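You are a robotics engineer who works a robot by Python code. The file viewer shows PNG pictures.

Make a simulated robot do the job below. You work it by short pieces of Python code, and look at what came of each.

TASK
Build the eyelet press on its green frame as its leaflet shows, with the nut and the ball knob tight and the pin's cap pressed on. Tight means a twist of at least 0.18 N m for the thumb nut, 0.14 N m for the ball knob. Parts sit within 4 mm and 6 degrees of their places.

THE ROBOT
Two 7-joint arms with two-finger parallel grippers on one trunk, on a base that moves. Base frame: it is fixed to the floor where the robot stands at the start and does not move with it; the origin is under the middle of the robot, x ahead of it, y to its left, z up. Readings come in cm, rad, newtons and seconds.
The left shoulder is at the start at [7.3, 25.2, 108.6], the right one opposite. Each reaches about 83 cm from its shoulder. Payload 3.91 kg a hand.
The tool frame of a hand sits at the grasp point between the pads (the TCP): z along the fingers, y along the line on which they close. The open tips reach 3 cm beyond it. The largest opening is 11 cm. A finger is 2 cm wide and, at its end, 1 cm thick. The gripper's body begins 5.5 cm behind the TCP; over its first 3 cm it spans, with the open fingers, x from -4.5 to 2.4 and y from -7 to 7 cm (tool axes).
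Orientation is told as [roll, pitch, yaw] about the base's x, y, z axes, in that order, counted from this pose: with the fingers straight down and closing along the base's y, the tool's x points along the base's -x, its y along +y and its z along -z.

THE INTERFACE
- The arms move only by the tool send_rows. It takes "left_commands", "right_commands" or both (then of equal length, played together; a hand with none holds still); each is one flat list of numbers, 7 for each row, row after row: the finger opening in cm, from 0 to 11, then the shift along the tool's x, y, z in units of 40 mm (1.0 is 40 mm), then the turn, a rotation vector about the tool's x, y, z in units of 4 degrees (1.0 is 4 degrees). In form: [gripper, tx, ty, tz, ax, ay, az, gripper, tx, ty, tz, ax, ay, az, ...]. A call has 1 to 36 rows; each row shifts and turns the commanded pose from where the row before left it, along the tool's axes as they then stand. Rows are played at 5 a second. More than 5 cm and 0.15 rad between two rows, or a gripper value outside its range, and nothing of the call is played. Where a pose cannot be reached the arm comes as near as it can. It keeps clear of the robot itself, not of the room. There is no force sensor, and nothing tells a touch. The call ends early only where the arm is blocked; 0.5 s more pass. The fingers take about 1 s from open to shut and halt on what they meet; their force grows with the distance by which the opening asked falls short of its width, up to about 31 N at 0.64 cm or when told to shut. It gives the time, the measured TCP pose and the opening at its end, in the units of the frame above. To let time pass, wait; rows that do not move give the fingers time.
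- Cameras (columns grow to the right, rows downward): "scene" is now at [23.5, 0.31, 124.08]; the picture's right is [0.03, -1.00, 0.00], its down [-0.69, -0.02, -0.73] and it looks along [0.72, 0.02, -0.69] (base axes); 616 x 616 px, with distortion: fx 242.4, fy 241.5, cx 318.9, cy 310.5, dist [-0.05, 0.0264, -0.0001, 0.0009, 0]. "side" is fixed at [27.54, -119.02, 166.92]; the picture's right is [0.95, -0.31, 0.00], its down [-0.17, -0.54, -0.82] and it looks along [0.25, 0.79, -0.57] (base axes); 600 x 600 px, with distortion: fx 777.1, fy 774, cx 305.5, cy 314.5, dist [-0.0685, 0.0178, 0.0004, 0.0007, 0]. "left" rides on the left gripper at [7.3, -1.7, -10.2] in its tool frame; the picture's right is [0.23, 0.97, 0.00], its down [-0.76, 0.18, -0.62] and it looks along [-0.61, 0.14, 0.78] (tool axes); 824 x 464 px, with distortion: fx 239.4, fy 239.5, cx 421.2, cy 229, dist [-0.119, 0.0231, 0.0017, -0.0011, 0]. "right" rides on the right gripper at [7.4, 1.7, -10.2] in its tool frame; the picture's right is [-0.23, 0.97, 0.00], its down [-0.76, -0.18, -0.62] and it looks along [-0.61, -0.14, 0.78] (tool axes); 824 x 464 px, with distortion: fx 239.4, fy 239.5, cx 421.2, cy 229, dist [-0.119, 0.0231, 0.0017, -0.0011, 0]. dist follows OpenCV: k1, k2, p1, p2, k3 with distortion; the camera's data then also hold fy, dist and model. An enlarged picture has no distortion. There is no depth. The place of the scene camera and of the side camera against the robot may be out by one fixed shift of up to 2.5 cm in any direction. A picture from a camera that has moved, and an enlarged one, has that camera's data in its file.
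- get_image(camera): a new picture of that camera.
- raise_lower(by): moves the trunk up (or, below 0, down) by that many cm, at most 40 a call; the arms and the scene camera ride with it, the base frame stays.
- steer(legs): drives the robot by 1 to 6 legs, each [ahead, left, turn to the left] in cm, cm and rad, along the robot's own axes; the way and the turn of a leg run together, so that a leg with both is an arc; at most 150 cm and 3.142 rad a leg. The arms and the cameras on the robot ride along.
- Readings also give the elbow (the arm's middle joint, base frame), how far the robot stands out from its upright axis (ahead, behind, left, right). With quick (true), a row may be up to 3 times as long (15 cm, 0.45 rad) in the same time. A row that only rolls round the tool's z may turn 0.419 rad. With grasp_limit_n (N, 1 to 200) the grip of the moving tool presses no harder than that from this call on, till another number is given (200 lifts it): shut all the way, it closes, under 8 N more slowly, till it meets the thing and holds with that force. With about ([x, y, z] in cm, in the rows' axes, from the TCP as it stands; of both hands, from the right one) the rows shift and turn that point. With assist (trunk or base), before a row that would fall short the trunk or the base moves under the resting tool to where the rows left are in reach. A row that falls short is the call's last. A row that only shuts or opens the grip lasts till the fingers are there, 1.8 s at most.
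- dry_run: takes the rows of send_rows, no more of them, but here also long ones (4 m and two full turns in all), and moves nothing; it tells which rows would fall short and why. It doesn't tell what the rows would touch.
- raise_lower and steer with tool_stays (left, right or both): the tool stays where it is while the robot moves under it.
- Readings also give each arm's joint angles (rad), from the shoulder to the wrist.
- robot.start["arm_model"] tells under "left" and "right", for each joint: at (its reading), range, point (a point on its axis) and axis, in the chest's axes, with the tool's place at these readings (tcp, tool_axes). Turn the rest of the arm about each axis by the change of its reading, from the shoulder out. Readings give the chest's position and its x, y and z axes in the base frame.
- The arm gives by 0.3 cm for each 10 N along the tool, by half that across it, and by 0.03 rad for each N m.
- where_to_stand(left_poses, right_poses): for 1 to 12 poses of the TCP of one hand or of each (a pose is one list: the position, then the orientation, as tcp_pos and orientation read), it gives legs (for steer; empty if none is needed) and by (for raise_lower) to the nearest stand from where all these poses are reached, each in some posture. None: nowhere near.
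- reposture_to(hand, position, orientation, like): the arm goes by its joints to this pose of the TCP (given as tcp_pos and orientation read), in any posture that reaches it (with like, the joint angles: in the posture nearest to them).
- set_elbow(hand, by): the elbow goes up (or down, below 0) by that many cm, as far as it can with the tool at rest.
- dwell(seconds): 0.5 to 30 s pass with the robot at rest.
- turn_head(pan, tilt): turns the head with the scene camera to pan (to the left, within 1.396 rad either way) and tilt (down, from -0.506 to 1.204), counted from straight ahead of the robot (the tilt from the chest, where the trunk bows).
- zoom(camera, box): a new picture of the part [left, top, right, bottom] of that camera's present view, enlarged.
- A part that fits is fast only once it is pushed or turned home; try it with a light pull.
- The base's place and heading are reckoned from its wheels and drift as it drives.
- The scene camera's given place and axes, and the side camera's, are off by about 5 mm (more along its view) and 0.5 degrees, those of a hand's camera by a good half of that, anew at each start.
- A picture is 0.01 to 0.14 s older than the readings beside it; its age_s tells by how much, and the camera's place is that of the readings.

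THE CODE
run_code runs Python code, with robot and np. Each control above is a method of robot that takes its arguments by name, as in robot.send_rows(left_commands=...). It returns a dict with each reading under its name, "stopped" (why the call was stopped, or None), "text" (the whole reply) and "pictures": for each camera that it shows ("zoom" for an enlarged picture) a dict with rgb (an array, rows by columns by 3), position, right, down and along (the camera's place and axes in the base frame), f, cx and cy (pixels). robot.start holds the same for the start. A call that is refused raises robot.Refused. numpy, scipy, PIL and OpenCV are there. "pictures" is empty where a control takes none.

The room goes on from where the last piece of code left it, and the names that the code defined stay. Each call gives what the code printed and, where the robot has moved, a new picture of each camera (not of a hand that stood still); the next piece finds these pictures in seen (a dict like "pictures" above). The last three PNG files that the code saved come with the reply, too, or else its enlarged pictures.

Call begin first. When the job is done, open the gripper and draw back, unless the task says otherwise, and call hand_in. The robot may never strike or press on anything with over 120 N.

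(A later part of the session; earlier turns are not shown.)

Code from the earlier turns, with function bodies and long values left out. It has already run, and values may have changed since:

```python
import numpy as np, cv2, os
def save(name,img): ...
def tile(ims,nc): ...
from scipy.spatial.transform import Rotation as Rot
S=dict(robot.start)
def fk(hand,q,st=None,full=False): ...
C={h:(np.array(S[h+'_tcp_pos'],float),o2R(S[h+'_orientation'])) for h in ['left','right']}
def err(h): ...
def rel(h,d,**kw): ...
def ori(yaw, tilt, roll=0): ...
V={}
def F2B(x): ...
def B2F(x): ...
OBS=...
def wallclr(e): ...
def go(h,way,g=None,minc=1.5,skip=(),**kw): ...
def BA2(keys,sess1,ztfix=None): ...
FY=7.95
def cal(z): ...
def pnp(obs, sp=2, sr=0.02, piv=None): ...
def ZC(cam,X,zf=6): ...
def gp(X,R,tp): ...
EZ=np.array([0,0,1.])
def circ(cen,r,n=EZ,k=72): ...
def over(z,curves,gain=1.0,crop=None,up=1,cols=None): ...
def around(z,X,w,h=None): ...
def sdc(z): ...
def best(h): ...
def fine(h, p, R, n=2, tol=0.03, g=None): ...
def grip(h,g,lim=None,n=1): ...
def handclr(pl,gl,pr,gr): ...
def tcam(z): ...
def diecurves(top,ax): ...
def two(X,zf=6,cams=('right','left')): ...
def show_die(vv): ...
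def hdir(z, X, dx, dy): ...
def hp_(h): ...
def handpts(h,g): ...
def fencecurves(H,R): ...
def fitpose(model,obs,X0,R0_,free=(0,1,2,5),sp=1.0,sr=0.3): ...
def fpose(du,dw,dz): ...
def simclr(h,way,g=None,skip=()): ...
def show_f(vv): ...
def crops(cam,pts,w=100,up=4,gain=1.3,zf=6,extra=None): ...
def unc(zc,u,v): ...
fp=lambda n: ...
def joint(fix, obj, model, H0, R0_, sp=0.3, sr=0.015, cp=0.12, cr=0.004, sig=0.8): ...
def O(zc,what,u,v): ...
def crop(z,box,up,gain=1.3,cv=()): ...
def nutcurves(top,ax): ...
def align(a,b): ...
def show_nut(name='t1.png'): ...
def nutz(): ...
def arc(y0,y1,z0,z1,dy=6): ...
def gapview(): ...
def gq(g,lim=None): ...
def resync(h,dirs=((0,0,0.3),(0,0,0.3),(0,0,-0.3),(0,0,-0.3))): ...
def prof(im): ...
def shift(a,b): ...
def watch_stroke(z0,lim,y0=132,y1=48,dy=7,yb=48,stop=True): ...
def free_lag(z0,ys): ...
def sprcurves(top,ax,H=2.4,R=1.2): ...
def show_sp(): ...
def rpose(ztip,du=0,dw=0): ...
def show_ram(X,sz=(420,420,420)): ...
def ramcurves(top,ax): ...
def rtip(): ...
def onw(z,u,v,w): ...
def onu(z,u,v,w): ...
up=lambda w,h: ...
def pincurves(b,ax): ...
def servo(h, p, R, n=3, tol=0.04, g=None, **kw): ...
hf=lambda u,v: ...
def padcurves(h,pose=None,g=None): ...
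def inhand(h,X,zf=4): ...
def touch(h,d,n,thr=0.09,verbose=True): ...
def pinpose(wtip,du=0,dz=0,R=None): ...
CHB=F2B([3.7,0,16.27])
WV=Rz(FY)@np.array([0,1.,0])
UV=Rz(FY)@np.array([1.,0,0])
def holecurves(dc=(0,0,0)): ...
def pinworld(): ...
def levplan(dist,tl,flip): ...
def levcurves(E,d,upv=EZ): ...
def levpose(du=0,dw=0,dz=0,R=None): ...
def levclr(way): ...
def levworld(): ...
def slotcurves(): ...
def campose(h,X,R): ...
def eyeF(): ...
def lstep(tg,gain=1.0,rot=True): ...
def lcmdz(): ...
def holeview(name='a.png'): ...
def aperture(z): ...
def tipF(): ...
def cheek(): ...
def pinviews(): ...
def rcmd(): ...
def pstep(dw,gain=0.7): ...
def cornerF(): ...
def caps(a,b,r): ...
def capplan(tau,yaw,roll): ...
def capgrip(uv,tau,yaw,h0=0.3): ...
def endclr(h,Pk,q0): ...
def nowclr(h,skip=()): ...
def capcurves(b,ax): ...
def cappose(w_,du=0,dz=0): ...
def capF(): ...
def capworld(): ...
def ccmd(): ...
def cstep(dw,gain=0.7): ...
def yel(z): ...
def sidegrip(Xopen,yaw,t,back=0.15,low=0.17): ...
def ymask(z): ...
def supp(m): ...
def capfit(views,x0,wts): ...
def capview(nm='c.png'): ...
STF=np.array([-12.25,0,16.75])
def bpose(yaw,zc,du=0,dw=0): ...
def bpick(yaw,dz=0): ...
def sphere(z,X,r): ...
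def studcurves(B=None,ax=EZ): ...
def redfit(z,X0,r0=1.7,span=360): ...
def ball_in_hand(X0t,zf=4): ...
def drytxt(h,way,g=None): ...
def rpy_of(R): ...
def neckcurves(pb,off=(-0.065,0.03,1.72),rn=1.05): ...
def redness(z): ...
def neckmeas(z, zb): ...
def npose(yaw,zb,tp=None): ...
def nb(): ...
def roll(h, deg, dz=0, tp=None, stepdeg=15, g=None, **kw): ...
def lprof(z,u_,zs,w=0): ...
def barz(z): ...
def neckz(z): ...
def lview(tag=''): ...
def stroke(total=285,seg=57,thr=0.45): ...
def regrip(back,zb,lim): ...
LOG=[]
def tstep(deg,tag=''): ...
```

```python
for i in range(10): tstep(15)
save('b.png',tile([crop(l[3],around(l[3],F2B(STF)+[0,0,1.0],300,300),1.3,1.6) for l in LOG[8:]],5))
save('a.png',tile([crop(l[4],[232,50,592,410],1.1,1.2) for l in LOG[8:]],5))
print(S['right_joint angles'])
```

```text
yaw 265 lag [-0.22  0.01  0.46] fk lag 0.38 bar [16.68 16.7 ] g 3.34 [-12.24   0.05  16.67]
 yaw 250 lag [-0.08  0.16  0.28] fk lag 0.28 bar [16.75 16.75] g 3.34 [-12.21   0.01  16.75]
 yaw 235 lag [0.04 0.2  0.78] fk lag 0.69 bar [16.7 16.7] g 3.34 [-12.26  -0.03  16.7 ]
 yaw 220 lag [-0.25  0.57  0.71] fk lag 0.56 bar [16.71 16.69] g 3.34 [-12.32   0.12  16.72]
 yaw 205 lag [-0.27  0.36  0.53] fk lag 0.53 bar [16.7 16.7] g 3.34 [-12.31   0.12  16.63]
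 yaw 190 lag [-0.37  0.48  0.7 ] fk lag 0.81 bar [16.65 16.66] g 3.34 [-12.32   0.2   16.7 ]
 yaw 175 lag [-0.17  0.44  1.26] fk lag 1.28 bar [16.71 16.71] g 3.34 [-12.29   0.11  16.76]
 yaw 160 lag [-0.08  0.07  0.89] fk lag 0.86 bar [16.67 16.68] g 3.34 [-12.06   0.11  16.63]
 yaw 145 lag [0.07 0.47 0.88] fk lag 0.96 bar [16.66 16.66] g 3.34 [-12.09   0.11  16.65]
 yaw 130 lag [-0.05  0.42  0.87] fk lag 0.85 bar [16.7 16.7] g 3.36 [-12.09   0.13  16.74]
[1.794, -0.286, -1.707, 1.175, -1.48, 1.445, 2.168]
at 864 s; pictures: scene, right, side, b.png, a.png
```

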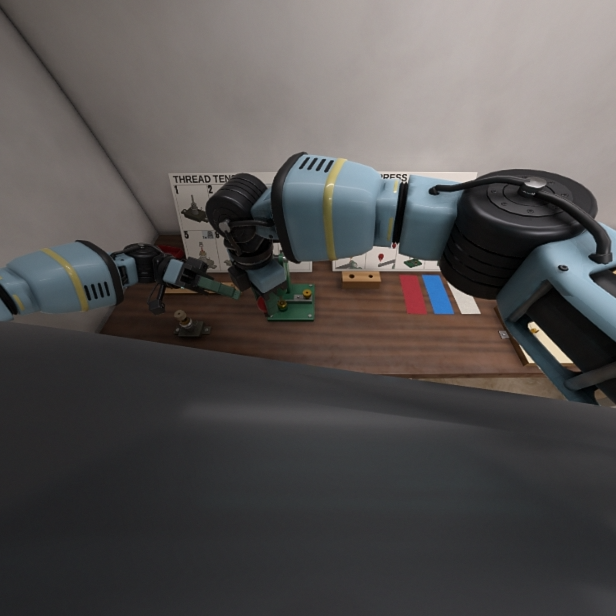

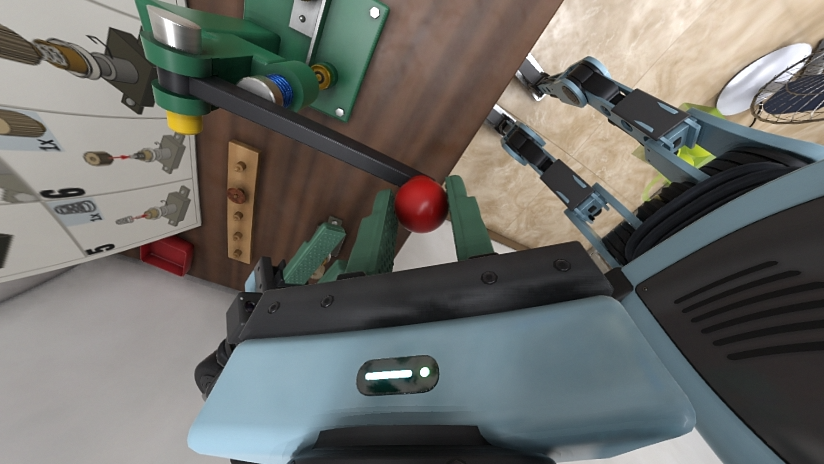

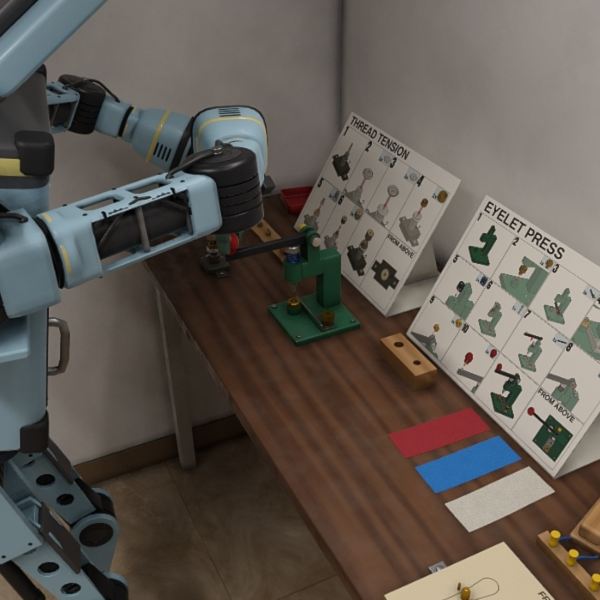

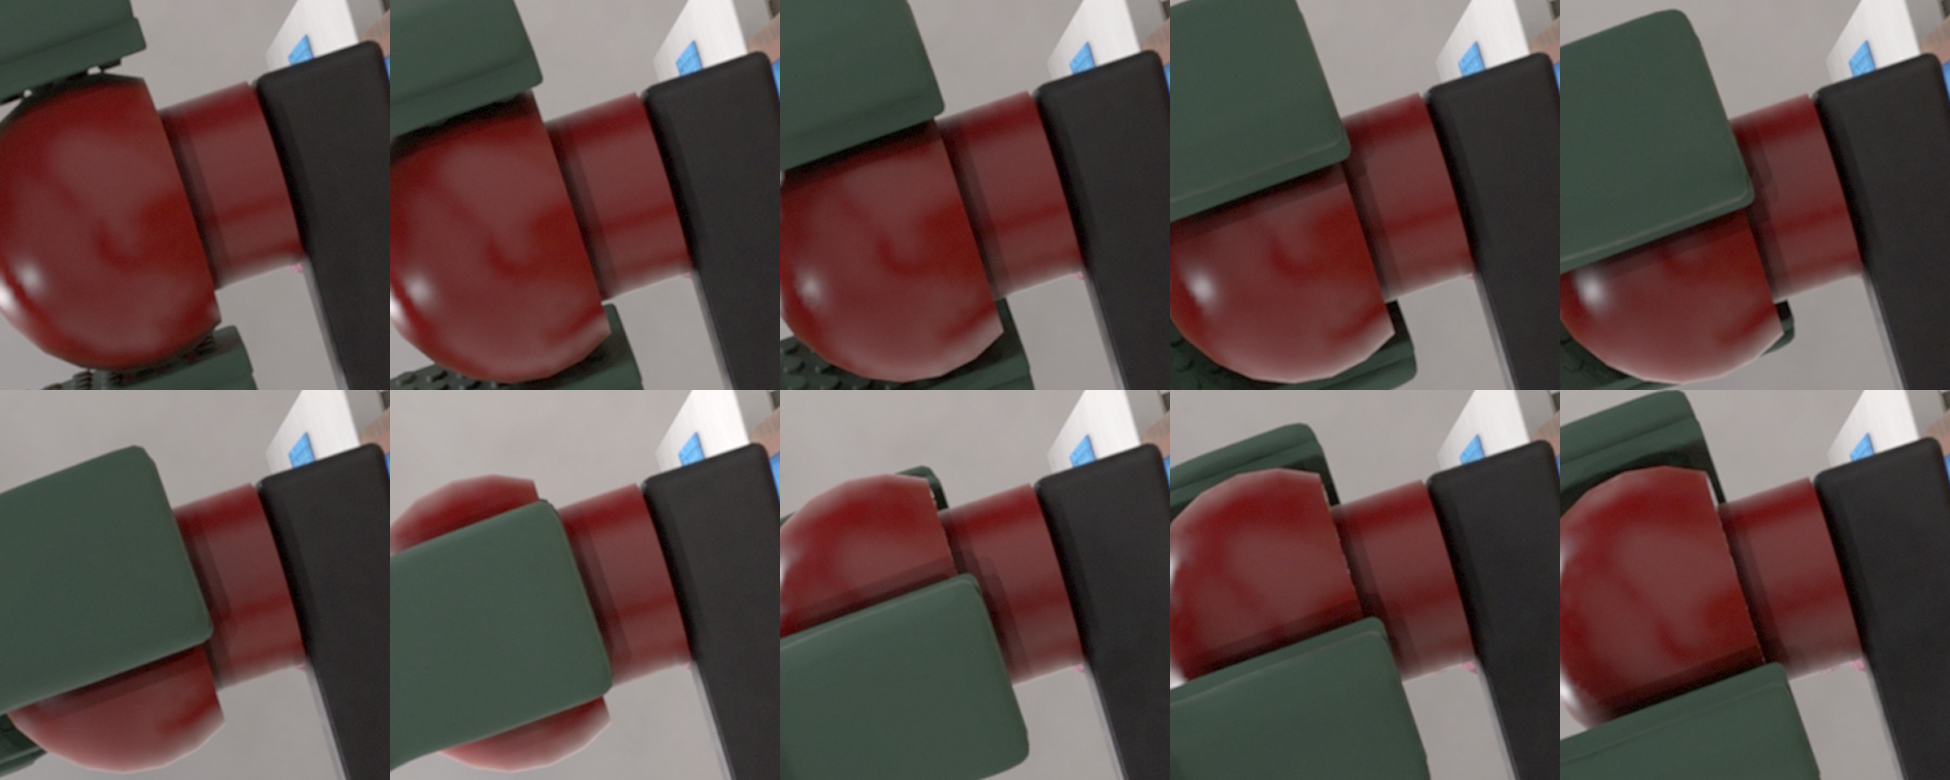

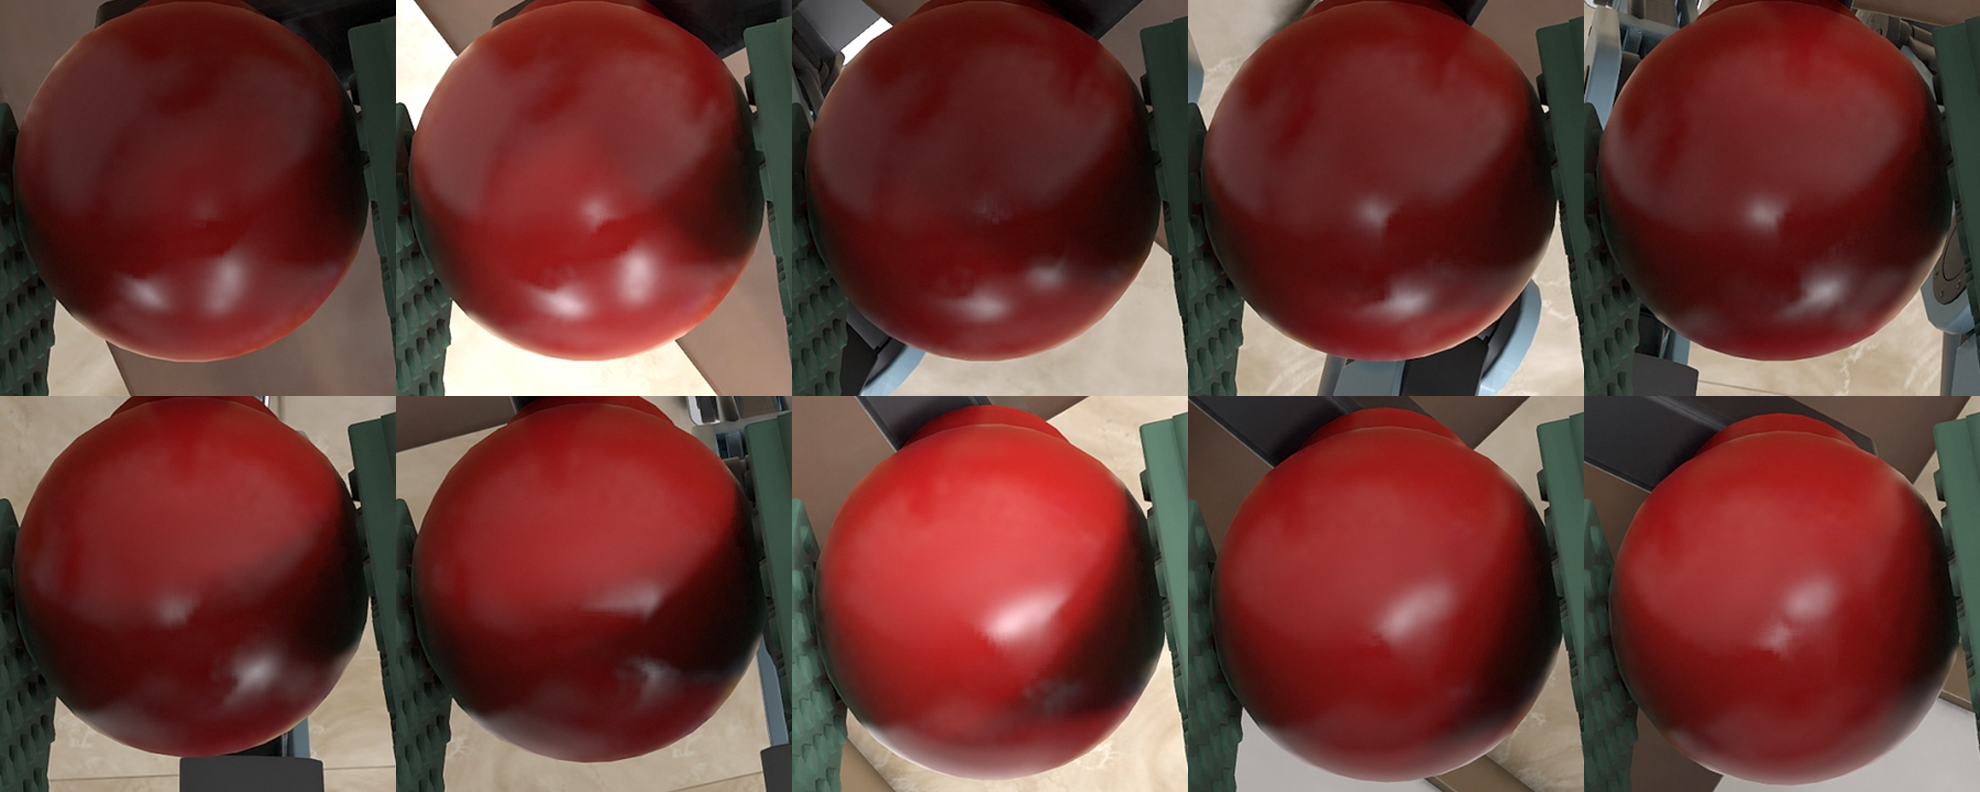

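```python
print('loaded',err('right')[1])
grip('right',4.8,n=3); z=lview('open'); V['ball_seated']=z
roll('right',90,stepdeg=15)
base_=[]
for i in range(6):
    roll('right',-15,stepdeg=5); e=err('right')[1]; base_.append(e[2]); print(np.round(e,2),np.round(nb(),2))
print('baseline',np.mean(base_),np.std(base_))
z=lview('after')
save('b.png',np.hstack([crop(x,around(x,F2B(STF)+[0,0,1.0],400,400),2,1.6,studcurves()) for x in (V['ballL1'],z)]))
```

```text
loaded [-0.05   0.422  0.869]
grip right 4.73 err [ 0.014 -0.175 -0.009] [-0.09   0.461  0.125]
open nb [-12.14   0.03  16.73] cmd [-12.15   0.28  16.73] bar [16.61 16.62] neck 16.54 gap -0.07 rot [-0.09  0.46  0.13] g 4.73
[-0.13  0.25  0.36] [-12.2    0.01  16.69]
[-0.03  0.35  0.35] [-12.23   0.04  16.67]
[0.01 0.28 0.51] [-12.28   0.02  16.63]
[-0.15  0.26  0.49] [-12.32  -0.02  16.73]
[-0.05  0.34  0.25] [-12.33   0.09  16.61]
[0.07 0.39 0.64] [-12.25   0.01  16.59]
baseline 0.4323252082245141 0.12764470136854392
after nb [-12.25   0.01  16.59] cmd [-12.15   0.28  16.73] bar [16.61 16.62] neck 16.54 gap -0.07 rot [0.07 0.39 0.64] g 4.73
at 873 s; pictures: scene, right, side, b.png
```

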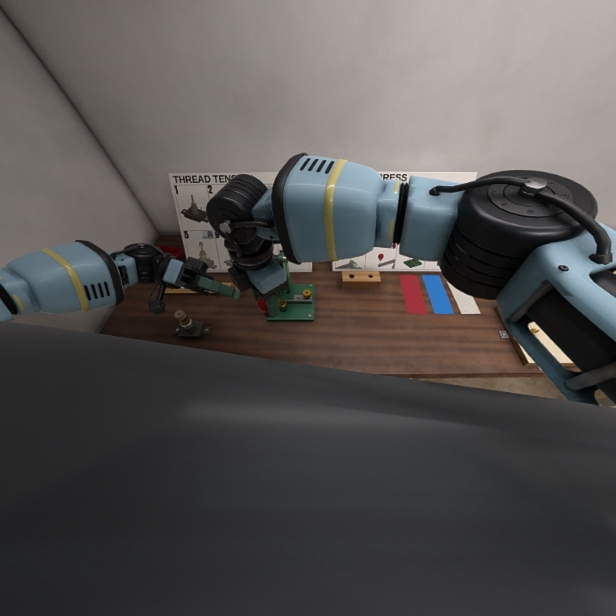

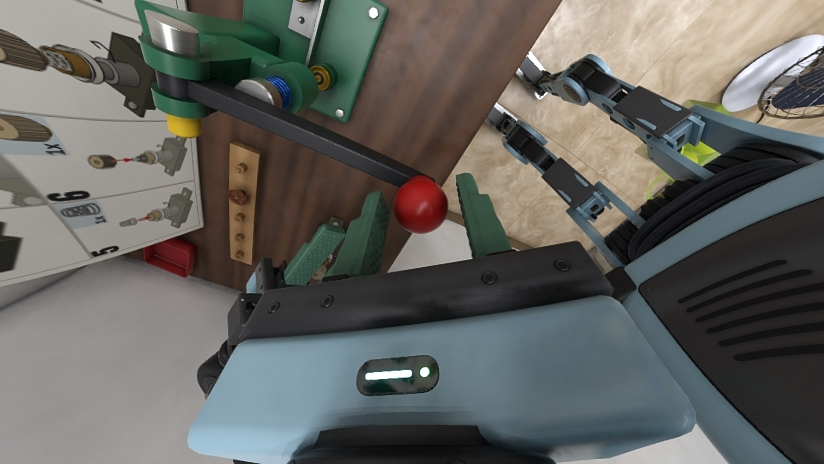

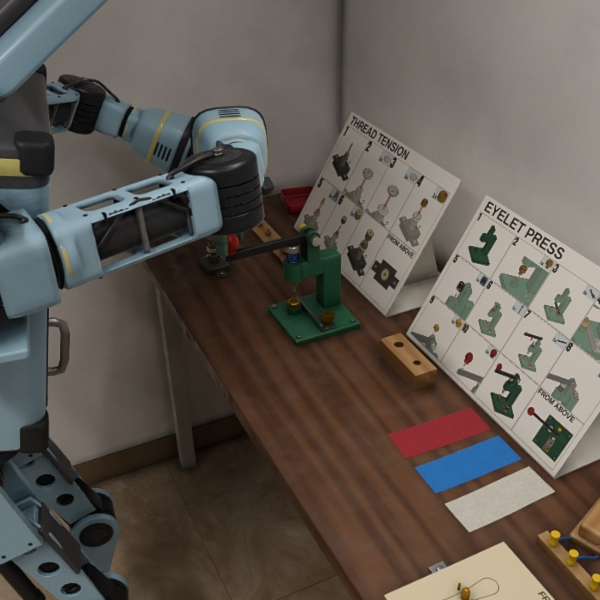

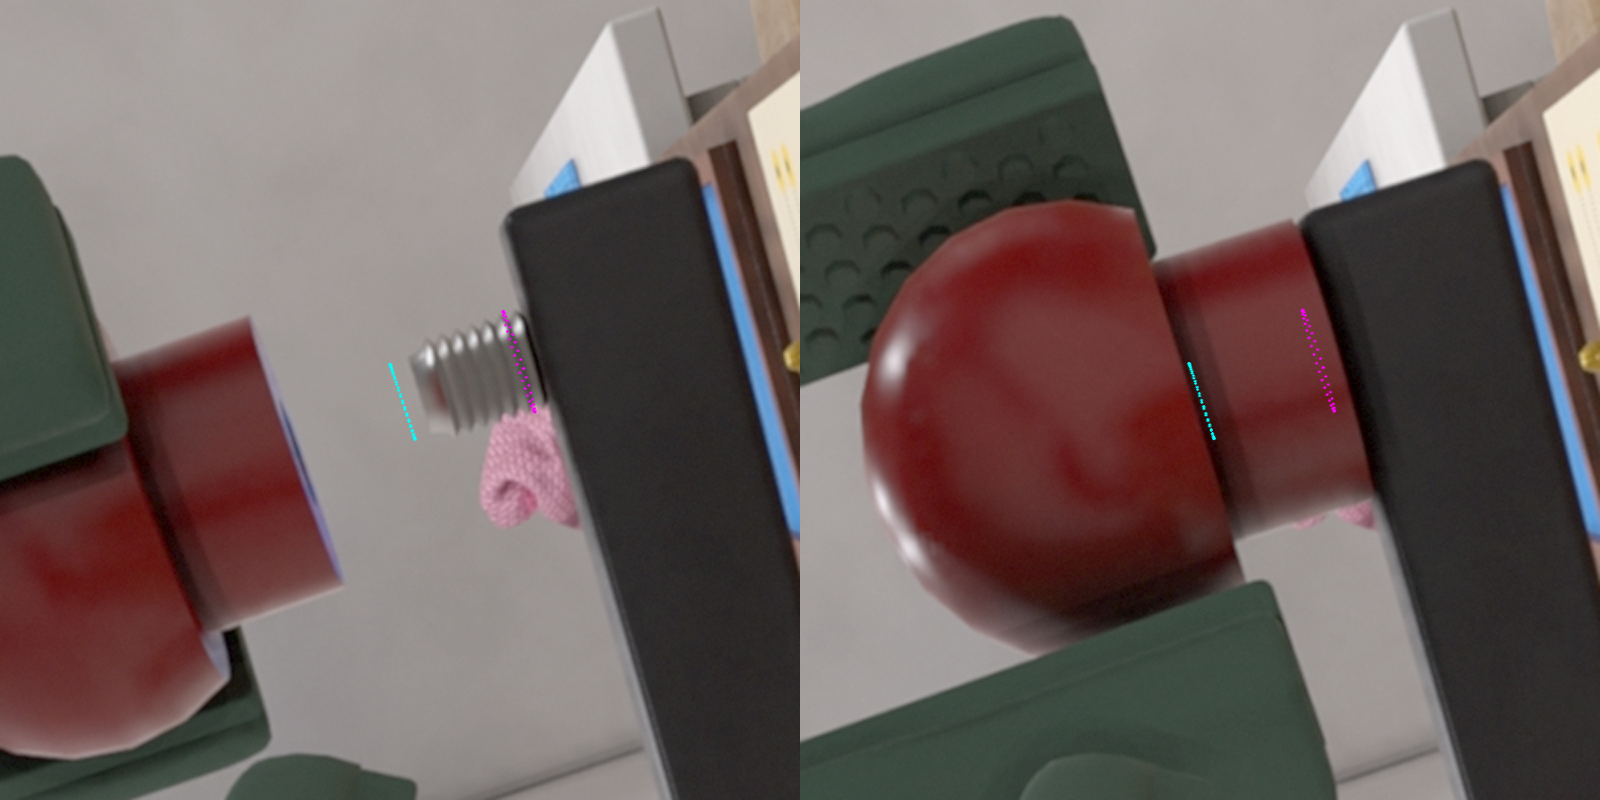

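```python
rel('right',[0,0,5.5],step=1.0)
OBS['ballknob']=None; OBS.pop('ballknob')
roll('right',140,stepdeg=20)   # yaw 270: camera on the left side
z1=ZC('right',F2B([0,0,14]),2.2)
zl=ZC('left',F2B([-3,0,13]),1.8)
save('a.png',np.vstack([over(z1,[],1.3),over(zl,[],1.3)]))
print(B2F(C['right'][0]))
```

```text
right tcp [ 49.59   1.55 107.64] err [-0.206 -0.105  0.001] rot [0.074 0.388 0.696] grip 4.73 q [1.88, -0.274, -1.63, 1.192, -1.426, 1.522, 2.178] elb [43.46, -28.94, 127.61]
[-12.111   0.253  26.259]
at 876 s; pictures: scene, right, side, a.png
```

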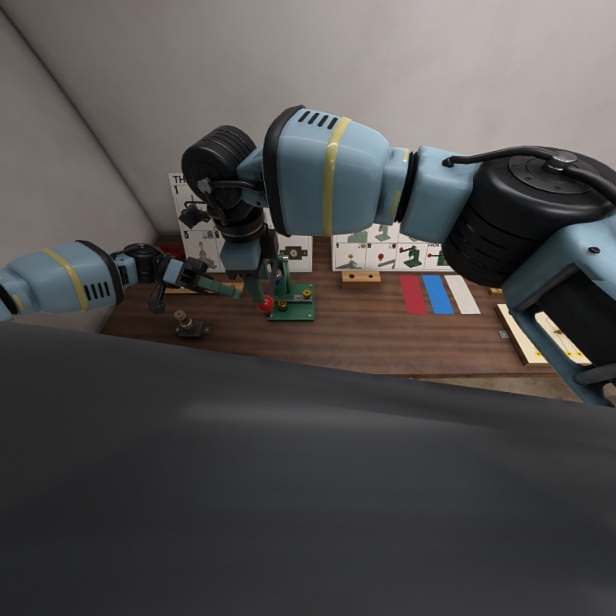

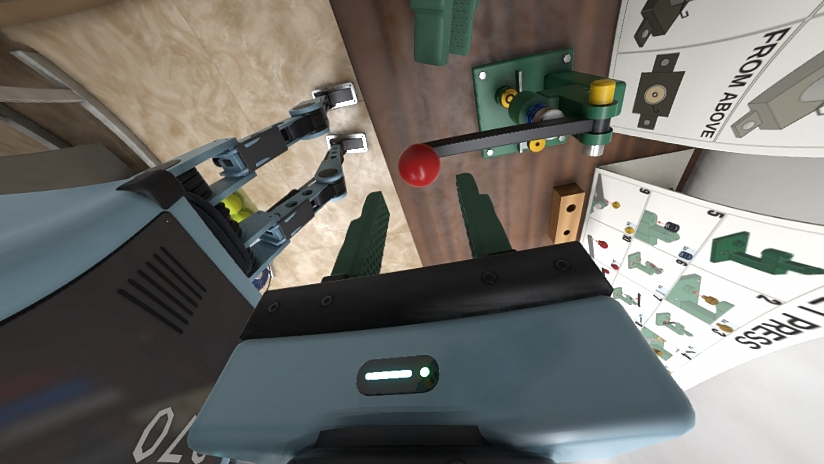

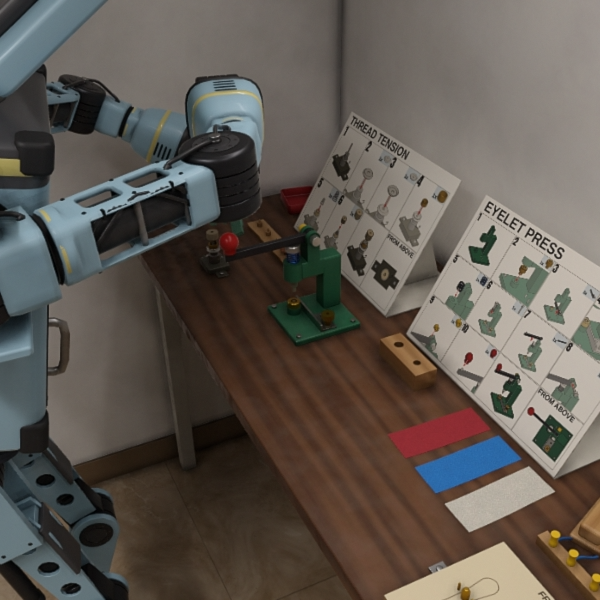

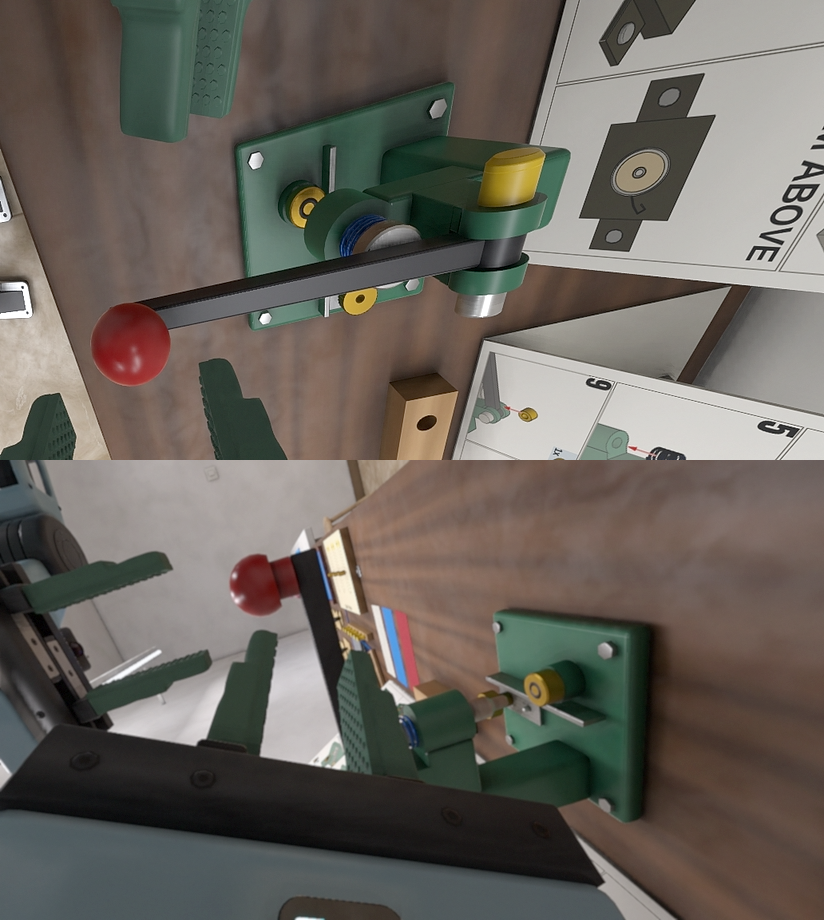

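```python
print([k for k in V.keys()][-25:])
go('right',[(F2B([-8,-6.3,28]),ori(FY+270,0))],step=1.5)
z1=ZC('right',CHB,6)
z2=ZC('right',F2B([0,0,8]),2.5)
save('a.png',np.vstack([over(z1,[],1.3),over(z2,[],1.3)]))
print(B2F(z1['position']))
```

```text
['s5', 'l6', 'l7', 'r8', 'l8', 'r9', 'l9', 'r10', 'lref', 'pv1', 'l11', 'c1r', 'c4', 'cp1', 'cp2', 'd5', 'd6', 'cp3', 'cp5', 'b1', 'st1', 'b2', 'ballL1', 'ballL1p', 'ball_seated']
clear [(5.9, 'finger', 'stud'), (6.62, 'finger', 'lever'), (7.95, 'otherhand', "('finger', 'finger')")]
right tcp [ 54.98  -4.31 109.42] err [ 0.205 -0.044  0.04 ] rot [-0.105 -0.073  0.69 ] grip 4.73 q [1.861, -0.133, -1.564, 1.204, -1.487, 1.6, -0.389] elb [44.7, -33.2, 127.37]
[-6.088  1.451 38.941]
at 878 s; pictures: scene, right, side, a.png
```

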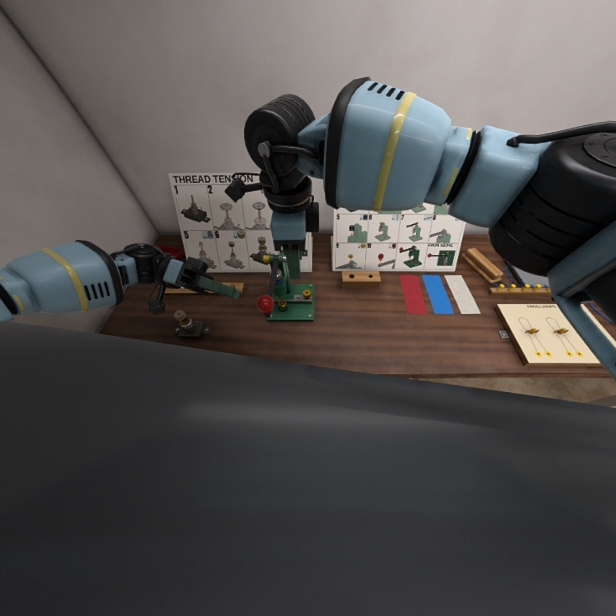

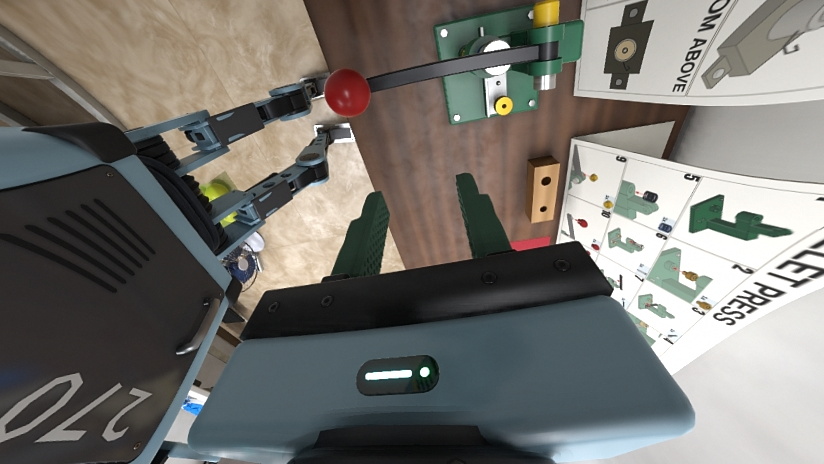

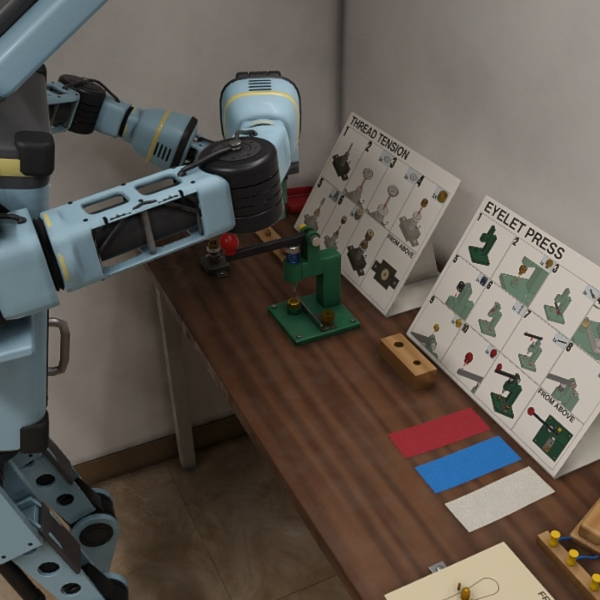

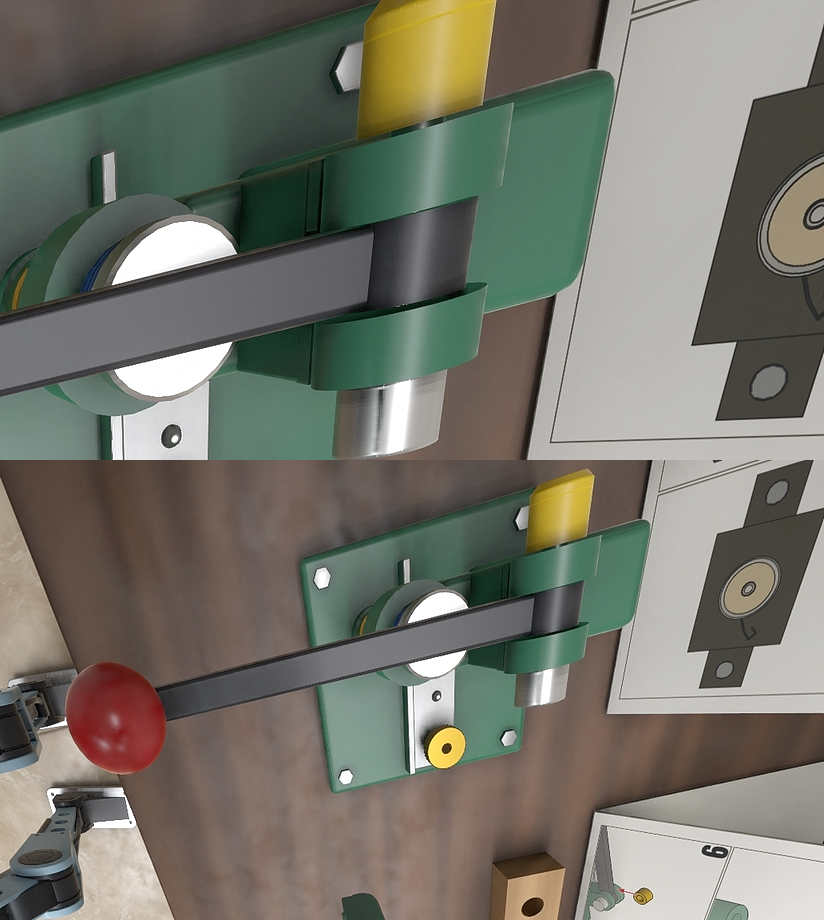

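```python
def show(k):
    x=V[k]
    if isinstance(x,dict): return [x]
    return [y for y in x if isinstance(y,dict)]
ims=[]
for k in ('cp3','cp5','d6'):
    for x in show(k):
        print(k,x.get('cam'),np.round(B2F(x['position']),1),x['rgb'].shape)
def capcv(ws,r=1.0): return [circ(CHB+WV*w_,r,WV) for w_ in ws]
z3=ZC('right',CHB+WV*1.5,6)
L_=[z3]+show('cp5')+show('cp3')
save('a.png',tile([over(x,[],1.3) for x in L_],2))
```

```text
cp3 left [ 2.  15.6 28.3] (460, 824, 3)
cp3 scene [-35.5 -11.5  49.2] (616, 616, 3)
cp3 side [ -52.9 -115.1   85.4] (600, 600, 3)
cp5 left [ 1.9 13.5 27.8] (460, 824, 3)
cp5 scene [-35.4 -11.4  48.8] (616, 616, 3)
d6 left [-54.3   2.7 -92.4] (460, 824, 3)
at 878 s; pictures: a.png
```

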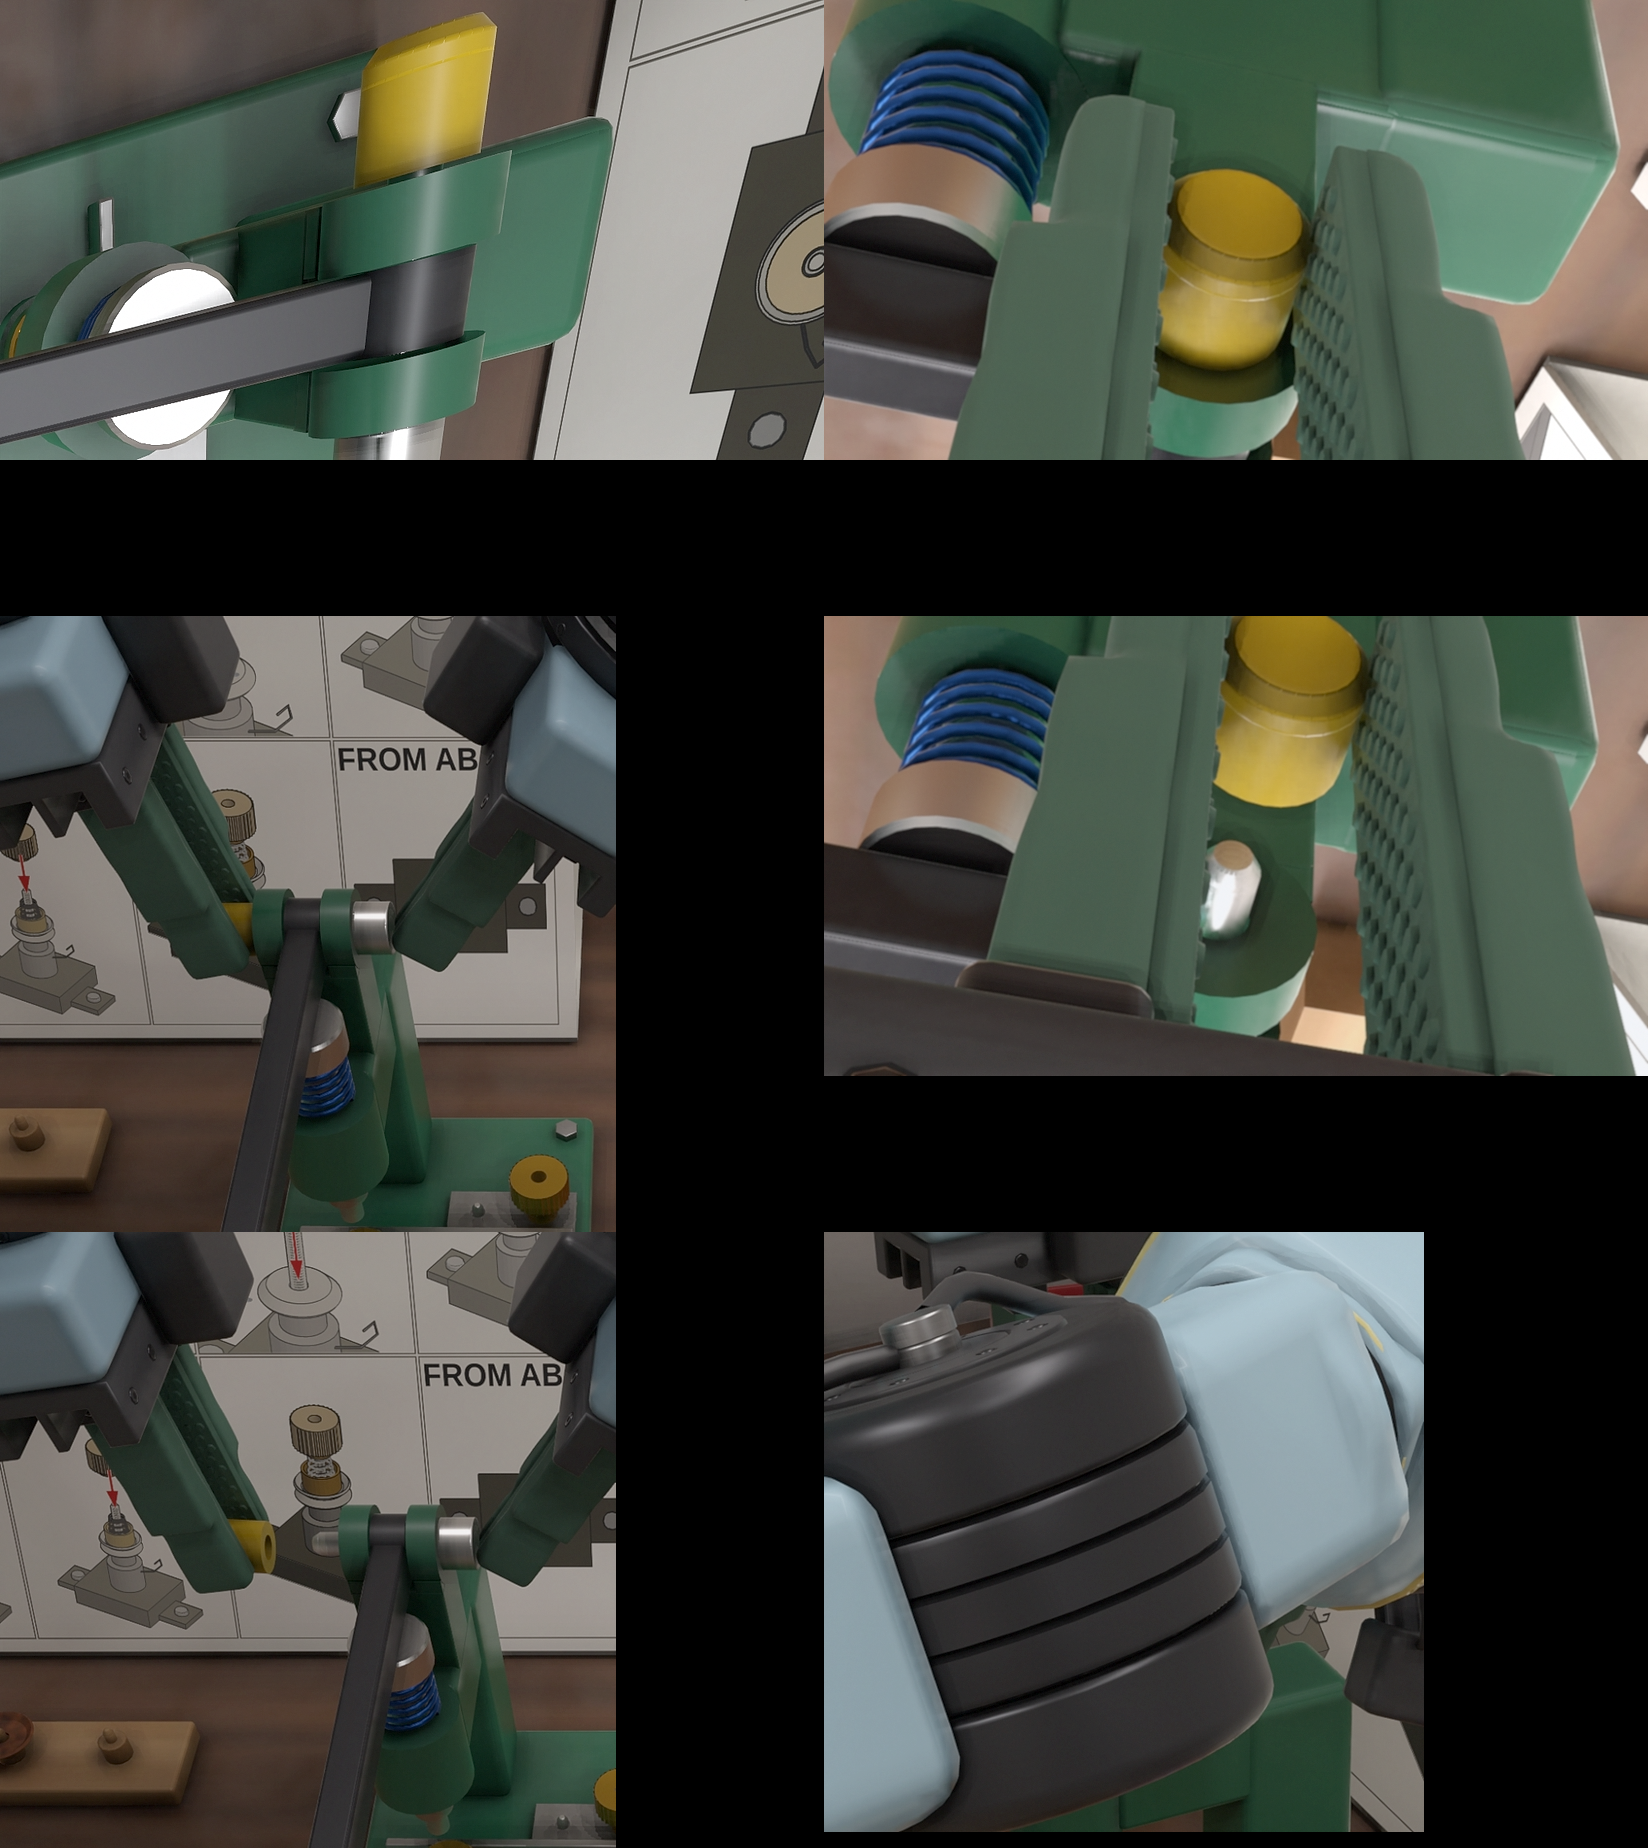

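```python
ims=[]
for w_,tg in ((1.75,1.8),(-1.75,-1.8)):
    p,R=F2B([0.5,w_-7.7,27]),ori(FY+270,0)
    go('right',[(p,R)],step=1.5)
    z=ZC('right',CHB+WV*tg,6); print(B2F(z['position'])); V['fin%d'%np.sign(tg)]=z
    cv=[np.array([CHB+WV*k+UV*-1.9,CHB+WV*k+UV*-1.5]) for k in np.arange(-4,4.01,0.5)]
    ims.append(over(z,cv,1.3,around(z,CHB+WV*tg,400,400),2.4))
save('a.png',np.hstack([i[:900] for i in ims]) if ims[0].shape==ims[1].shape else tile(ims,2))
```

```text
NOT MOVED [(7.14, 'finger', 'clevis'), (7.26, 'finger', 'pinH'), (8.41, 'finger', 'lever'), (8.91, 'finger', 'stud')] 0.0471 [ 1.83 -0.4  -1.59  0.47 -1.51  1.6  -0.82] right hand would fall short: row 1 (row 1: the arm would meet the robot's body; short by 2.0 cm and 0.0 rad; no clear posture reaches the last pose from here; it does with the base 10.0 cm ahead and 0.0 to the left; it does with the tool turned by [0.209, -0.157, 0.0] rad about the base axes; with assist the robot looks for a place from which the rows are in reach)
Traceback (most recent call last):
  File "code200", line 4, in <module>
    go('right',[(p,R)],step=1.5)
    ~~^^^^^^^^^^^^^^^^^^^^^^^^^^
  File "code19", line 17, in go
    print('NOT MOVED',cl,worst,q,t); raise RuntimeError('not moved')
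                                     ^^^^^^^^^^^^^^^^^^^^^^^^^^^^^^^
RuntimeError: not moved
at 878 s; pictures: scene, side
```

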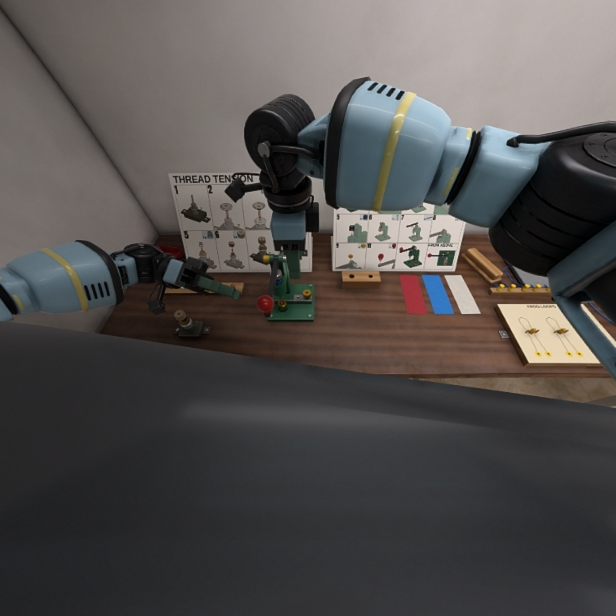

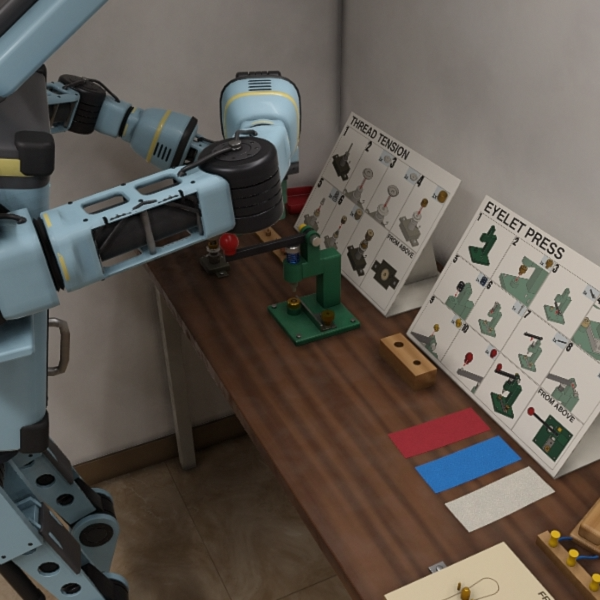

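```python
ims=[]
for w_,tg in ((1.8,1.8),(-1.8,-1.8)):
    p,R=F2B([-7,w_-7.75,27]),ori(FY+270,0)
    go('right',[(p,R)],step=1.5)
    z=ZC('right',CHB+WV*tg,6); print(B2F(z['position'])); V['fin%d'%np.sign(tg)]=z
    cv=[np.array([CHB+WV*k+UV*1.5+EZ*0.5,CHB+WV*k+UV*1.9+EZ*0.5]) for k in np.arange(-4,4.01,0.5)]
    ims.append(over(z,cv,1.3,around(z,CHB+WV*tg,400,400),2.4))
save('a.png',tile(ims,2))
```

```text
clear [(7.99, 'finger', 'stud'), (8.45, 'finger', 'lever'), (9.26, 'finger', 'clevis')]
right tcp [ 55.82  -3.96 108.25] err [ 0.103 -0.179 -0.13 ] rot [-0.122  0.04   0.69 ] grip 4.73 q [1.843, -0.154, -1.576, 1.15, -1.501, 1.588, -0.426] elb [44.69, -32.58, 126.56]
[-5.197  1.685 37.83 ]
clear [(8.75, 'finger', 'stud'), (9.13, 'finger', 'lever'), (9.76, 'finger', 'clevis')]
right tcp [ 56.24  -7.45 108.16] err [ 0.025 -0.104 -0.22 ] rot [-0.105 -0.073  0.69 ] grip 4.73 q [1.841, -0.044, -1.578, 1.269, -1.503, 1.585, -0.415] elb [45.48, -36.57, 126.8]
[-5.259 -1.854 37.708]
at 879 s; pictures: scene, right, side, a.png
```

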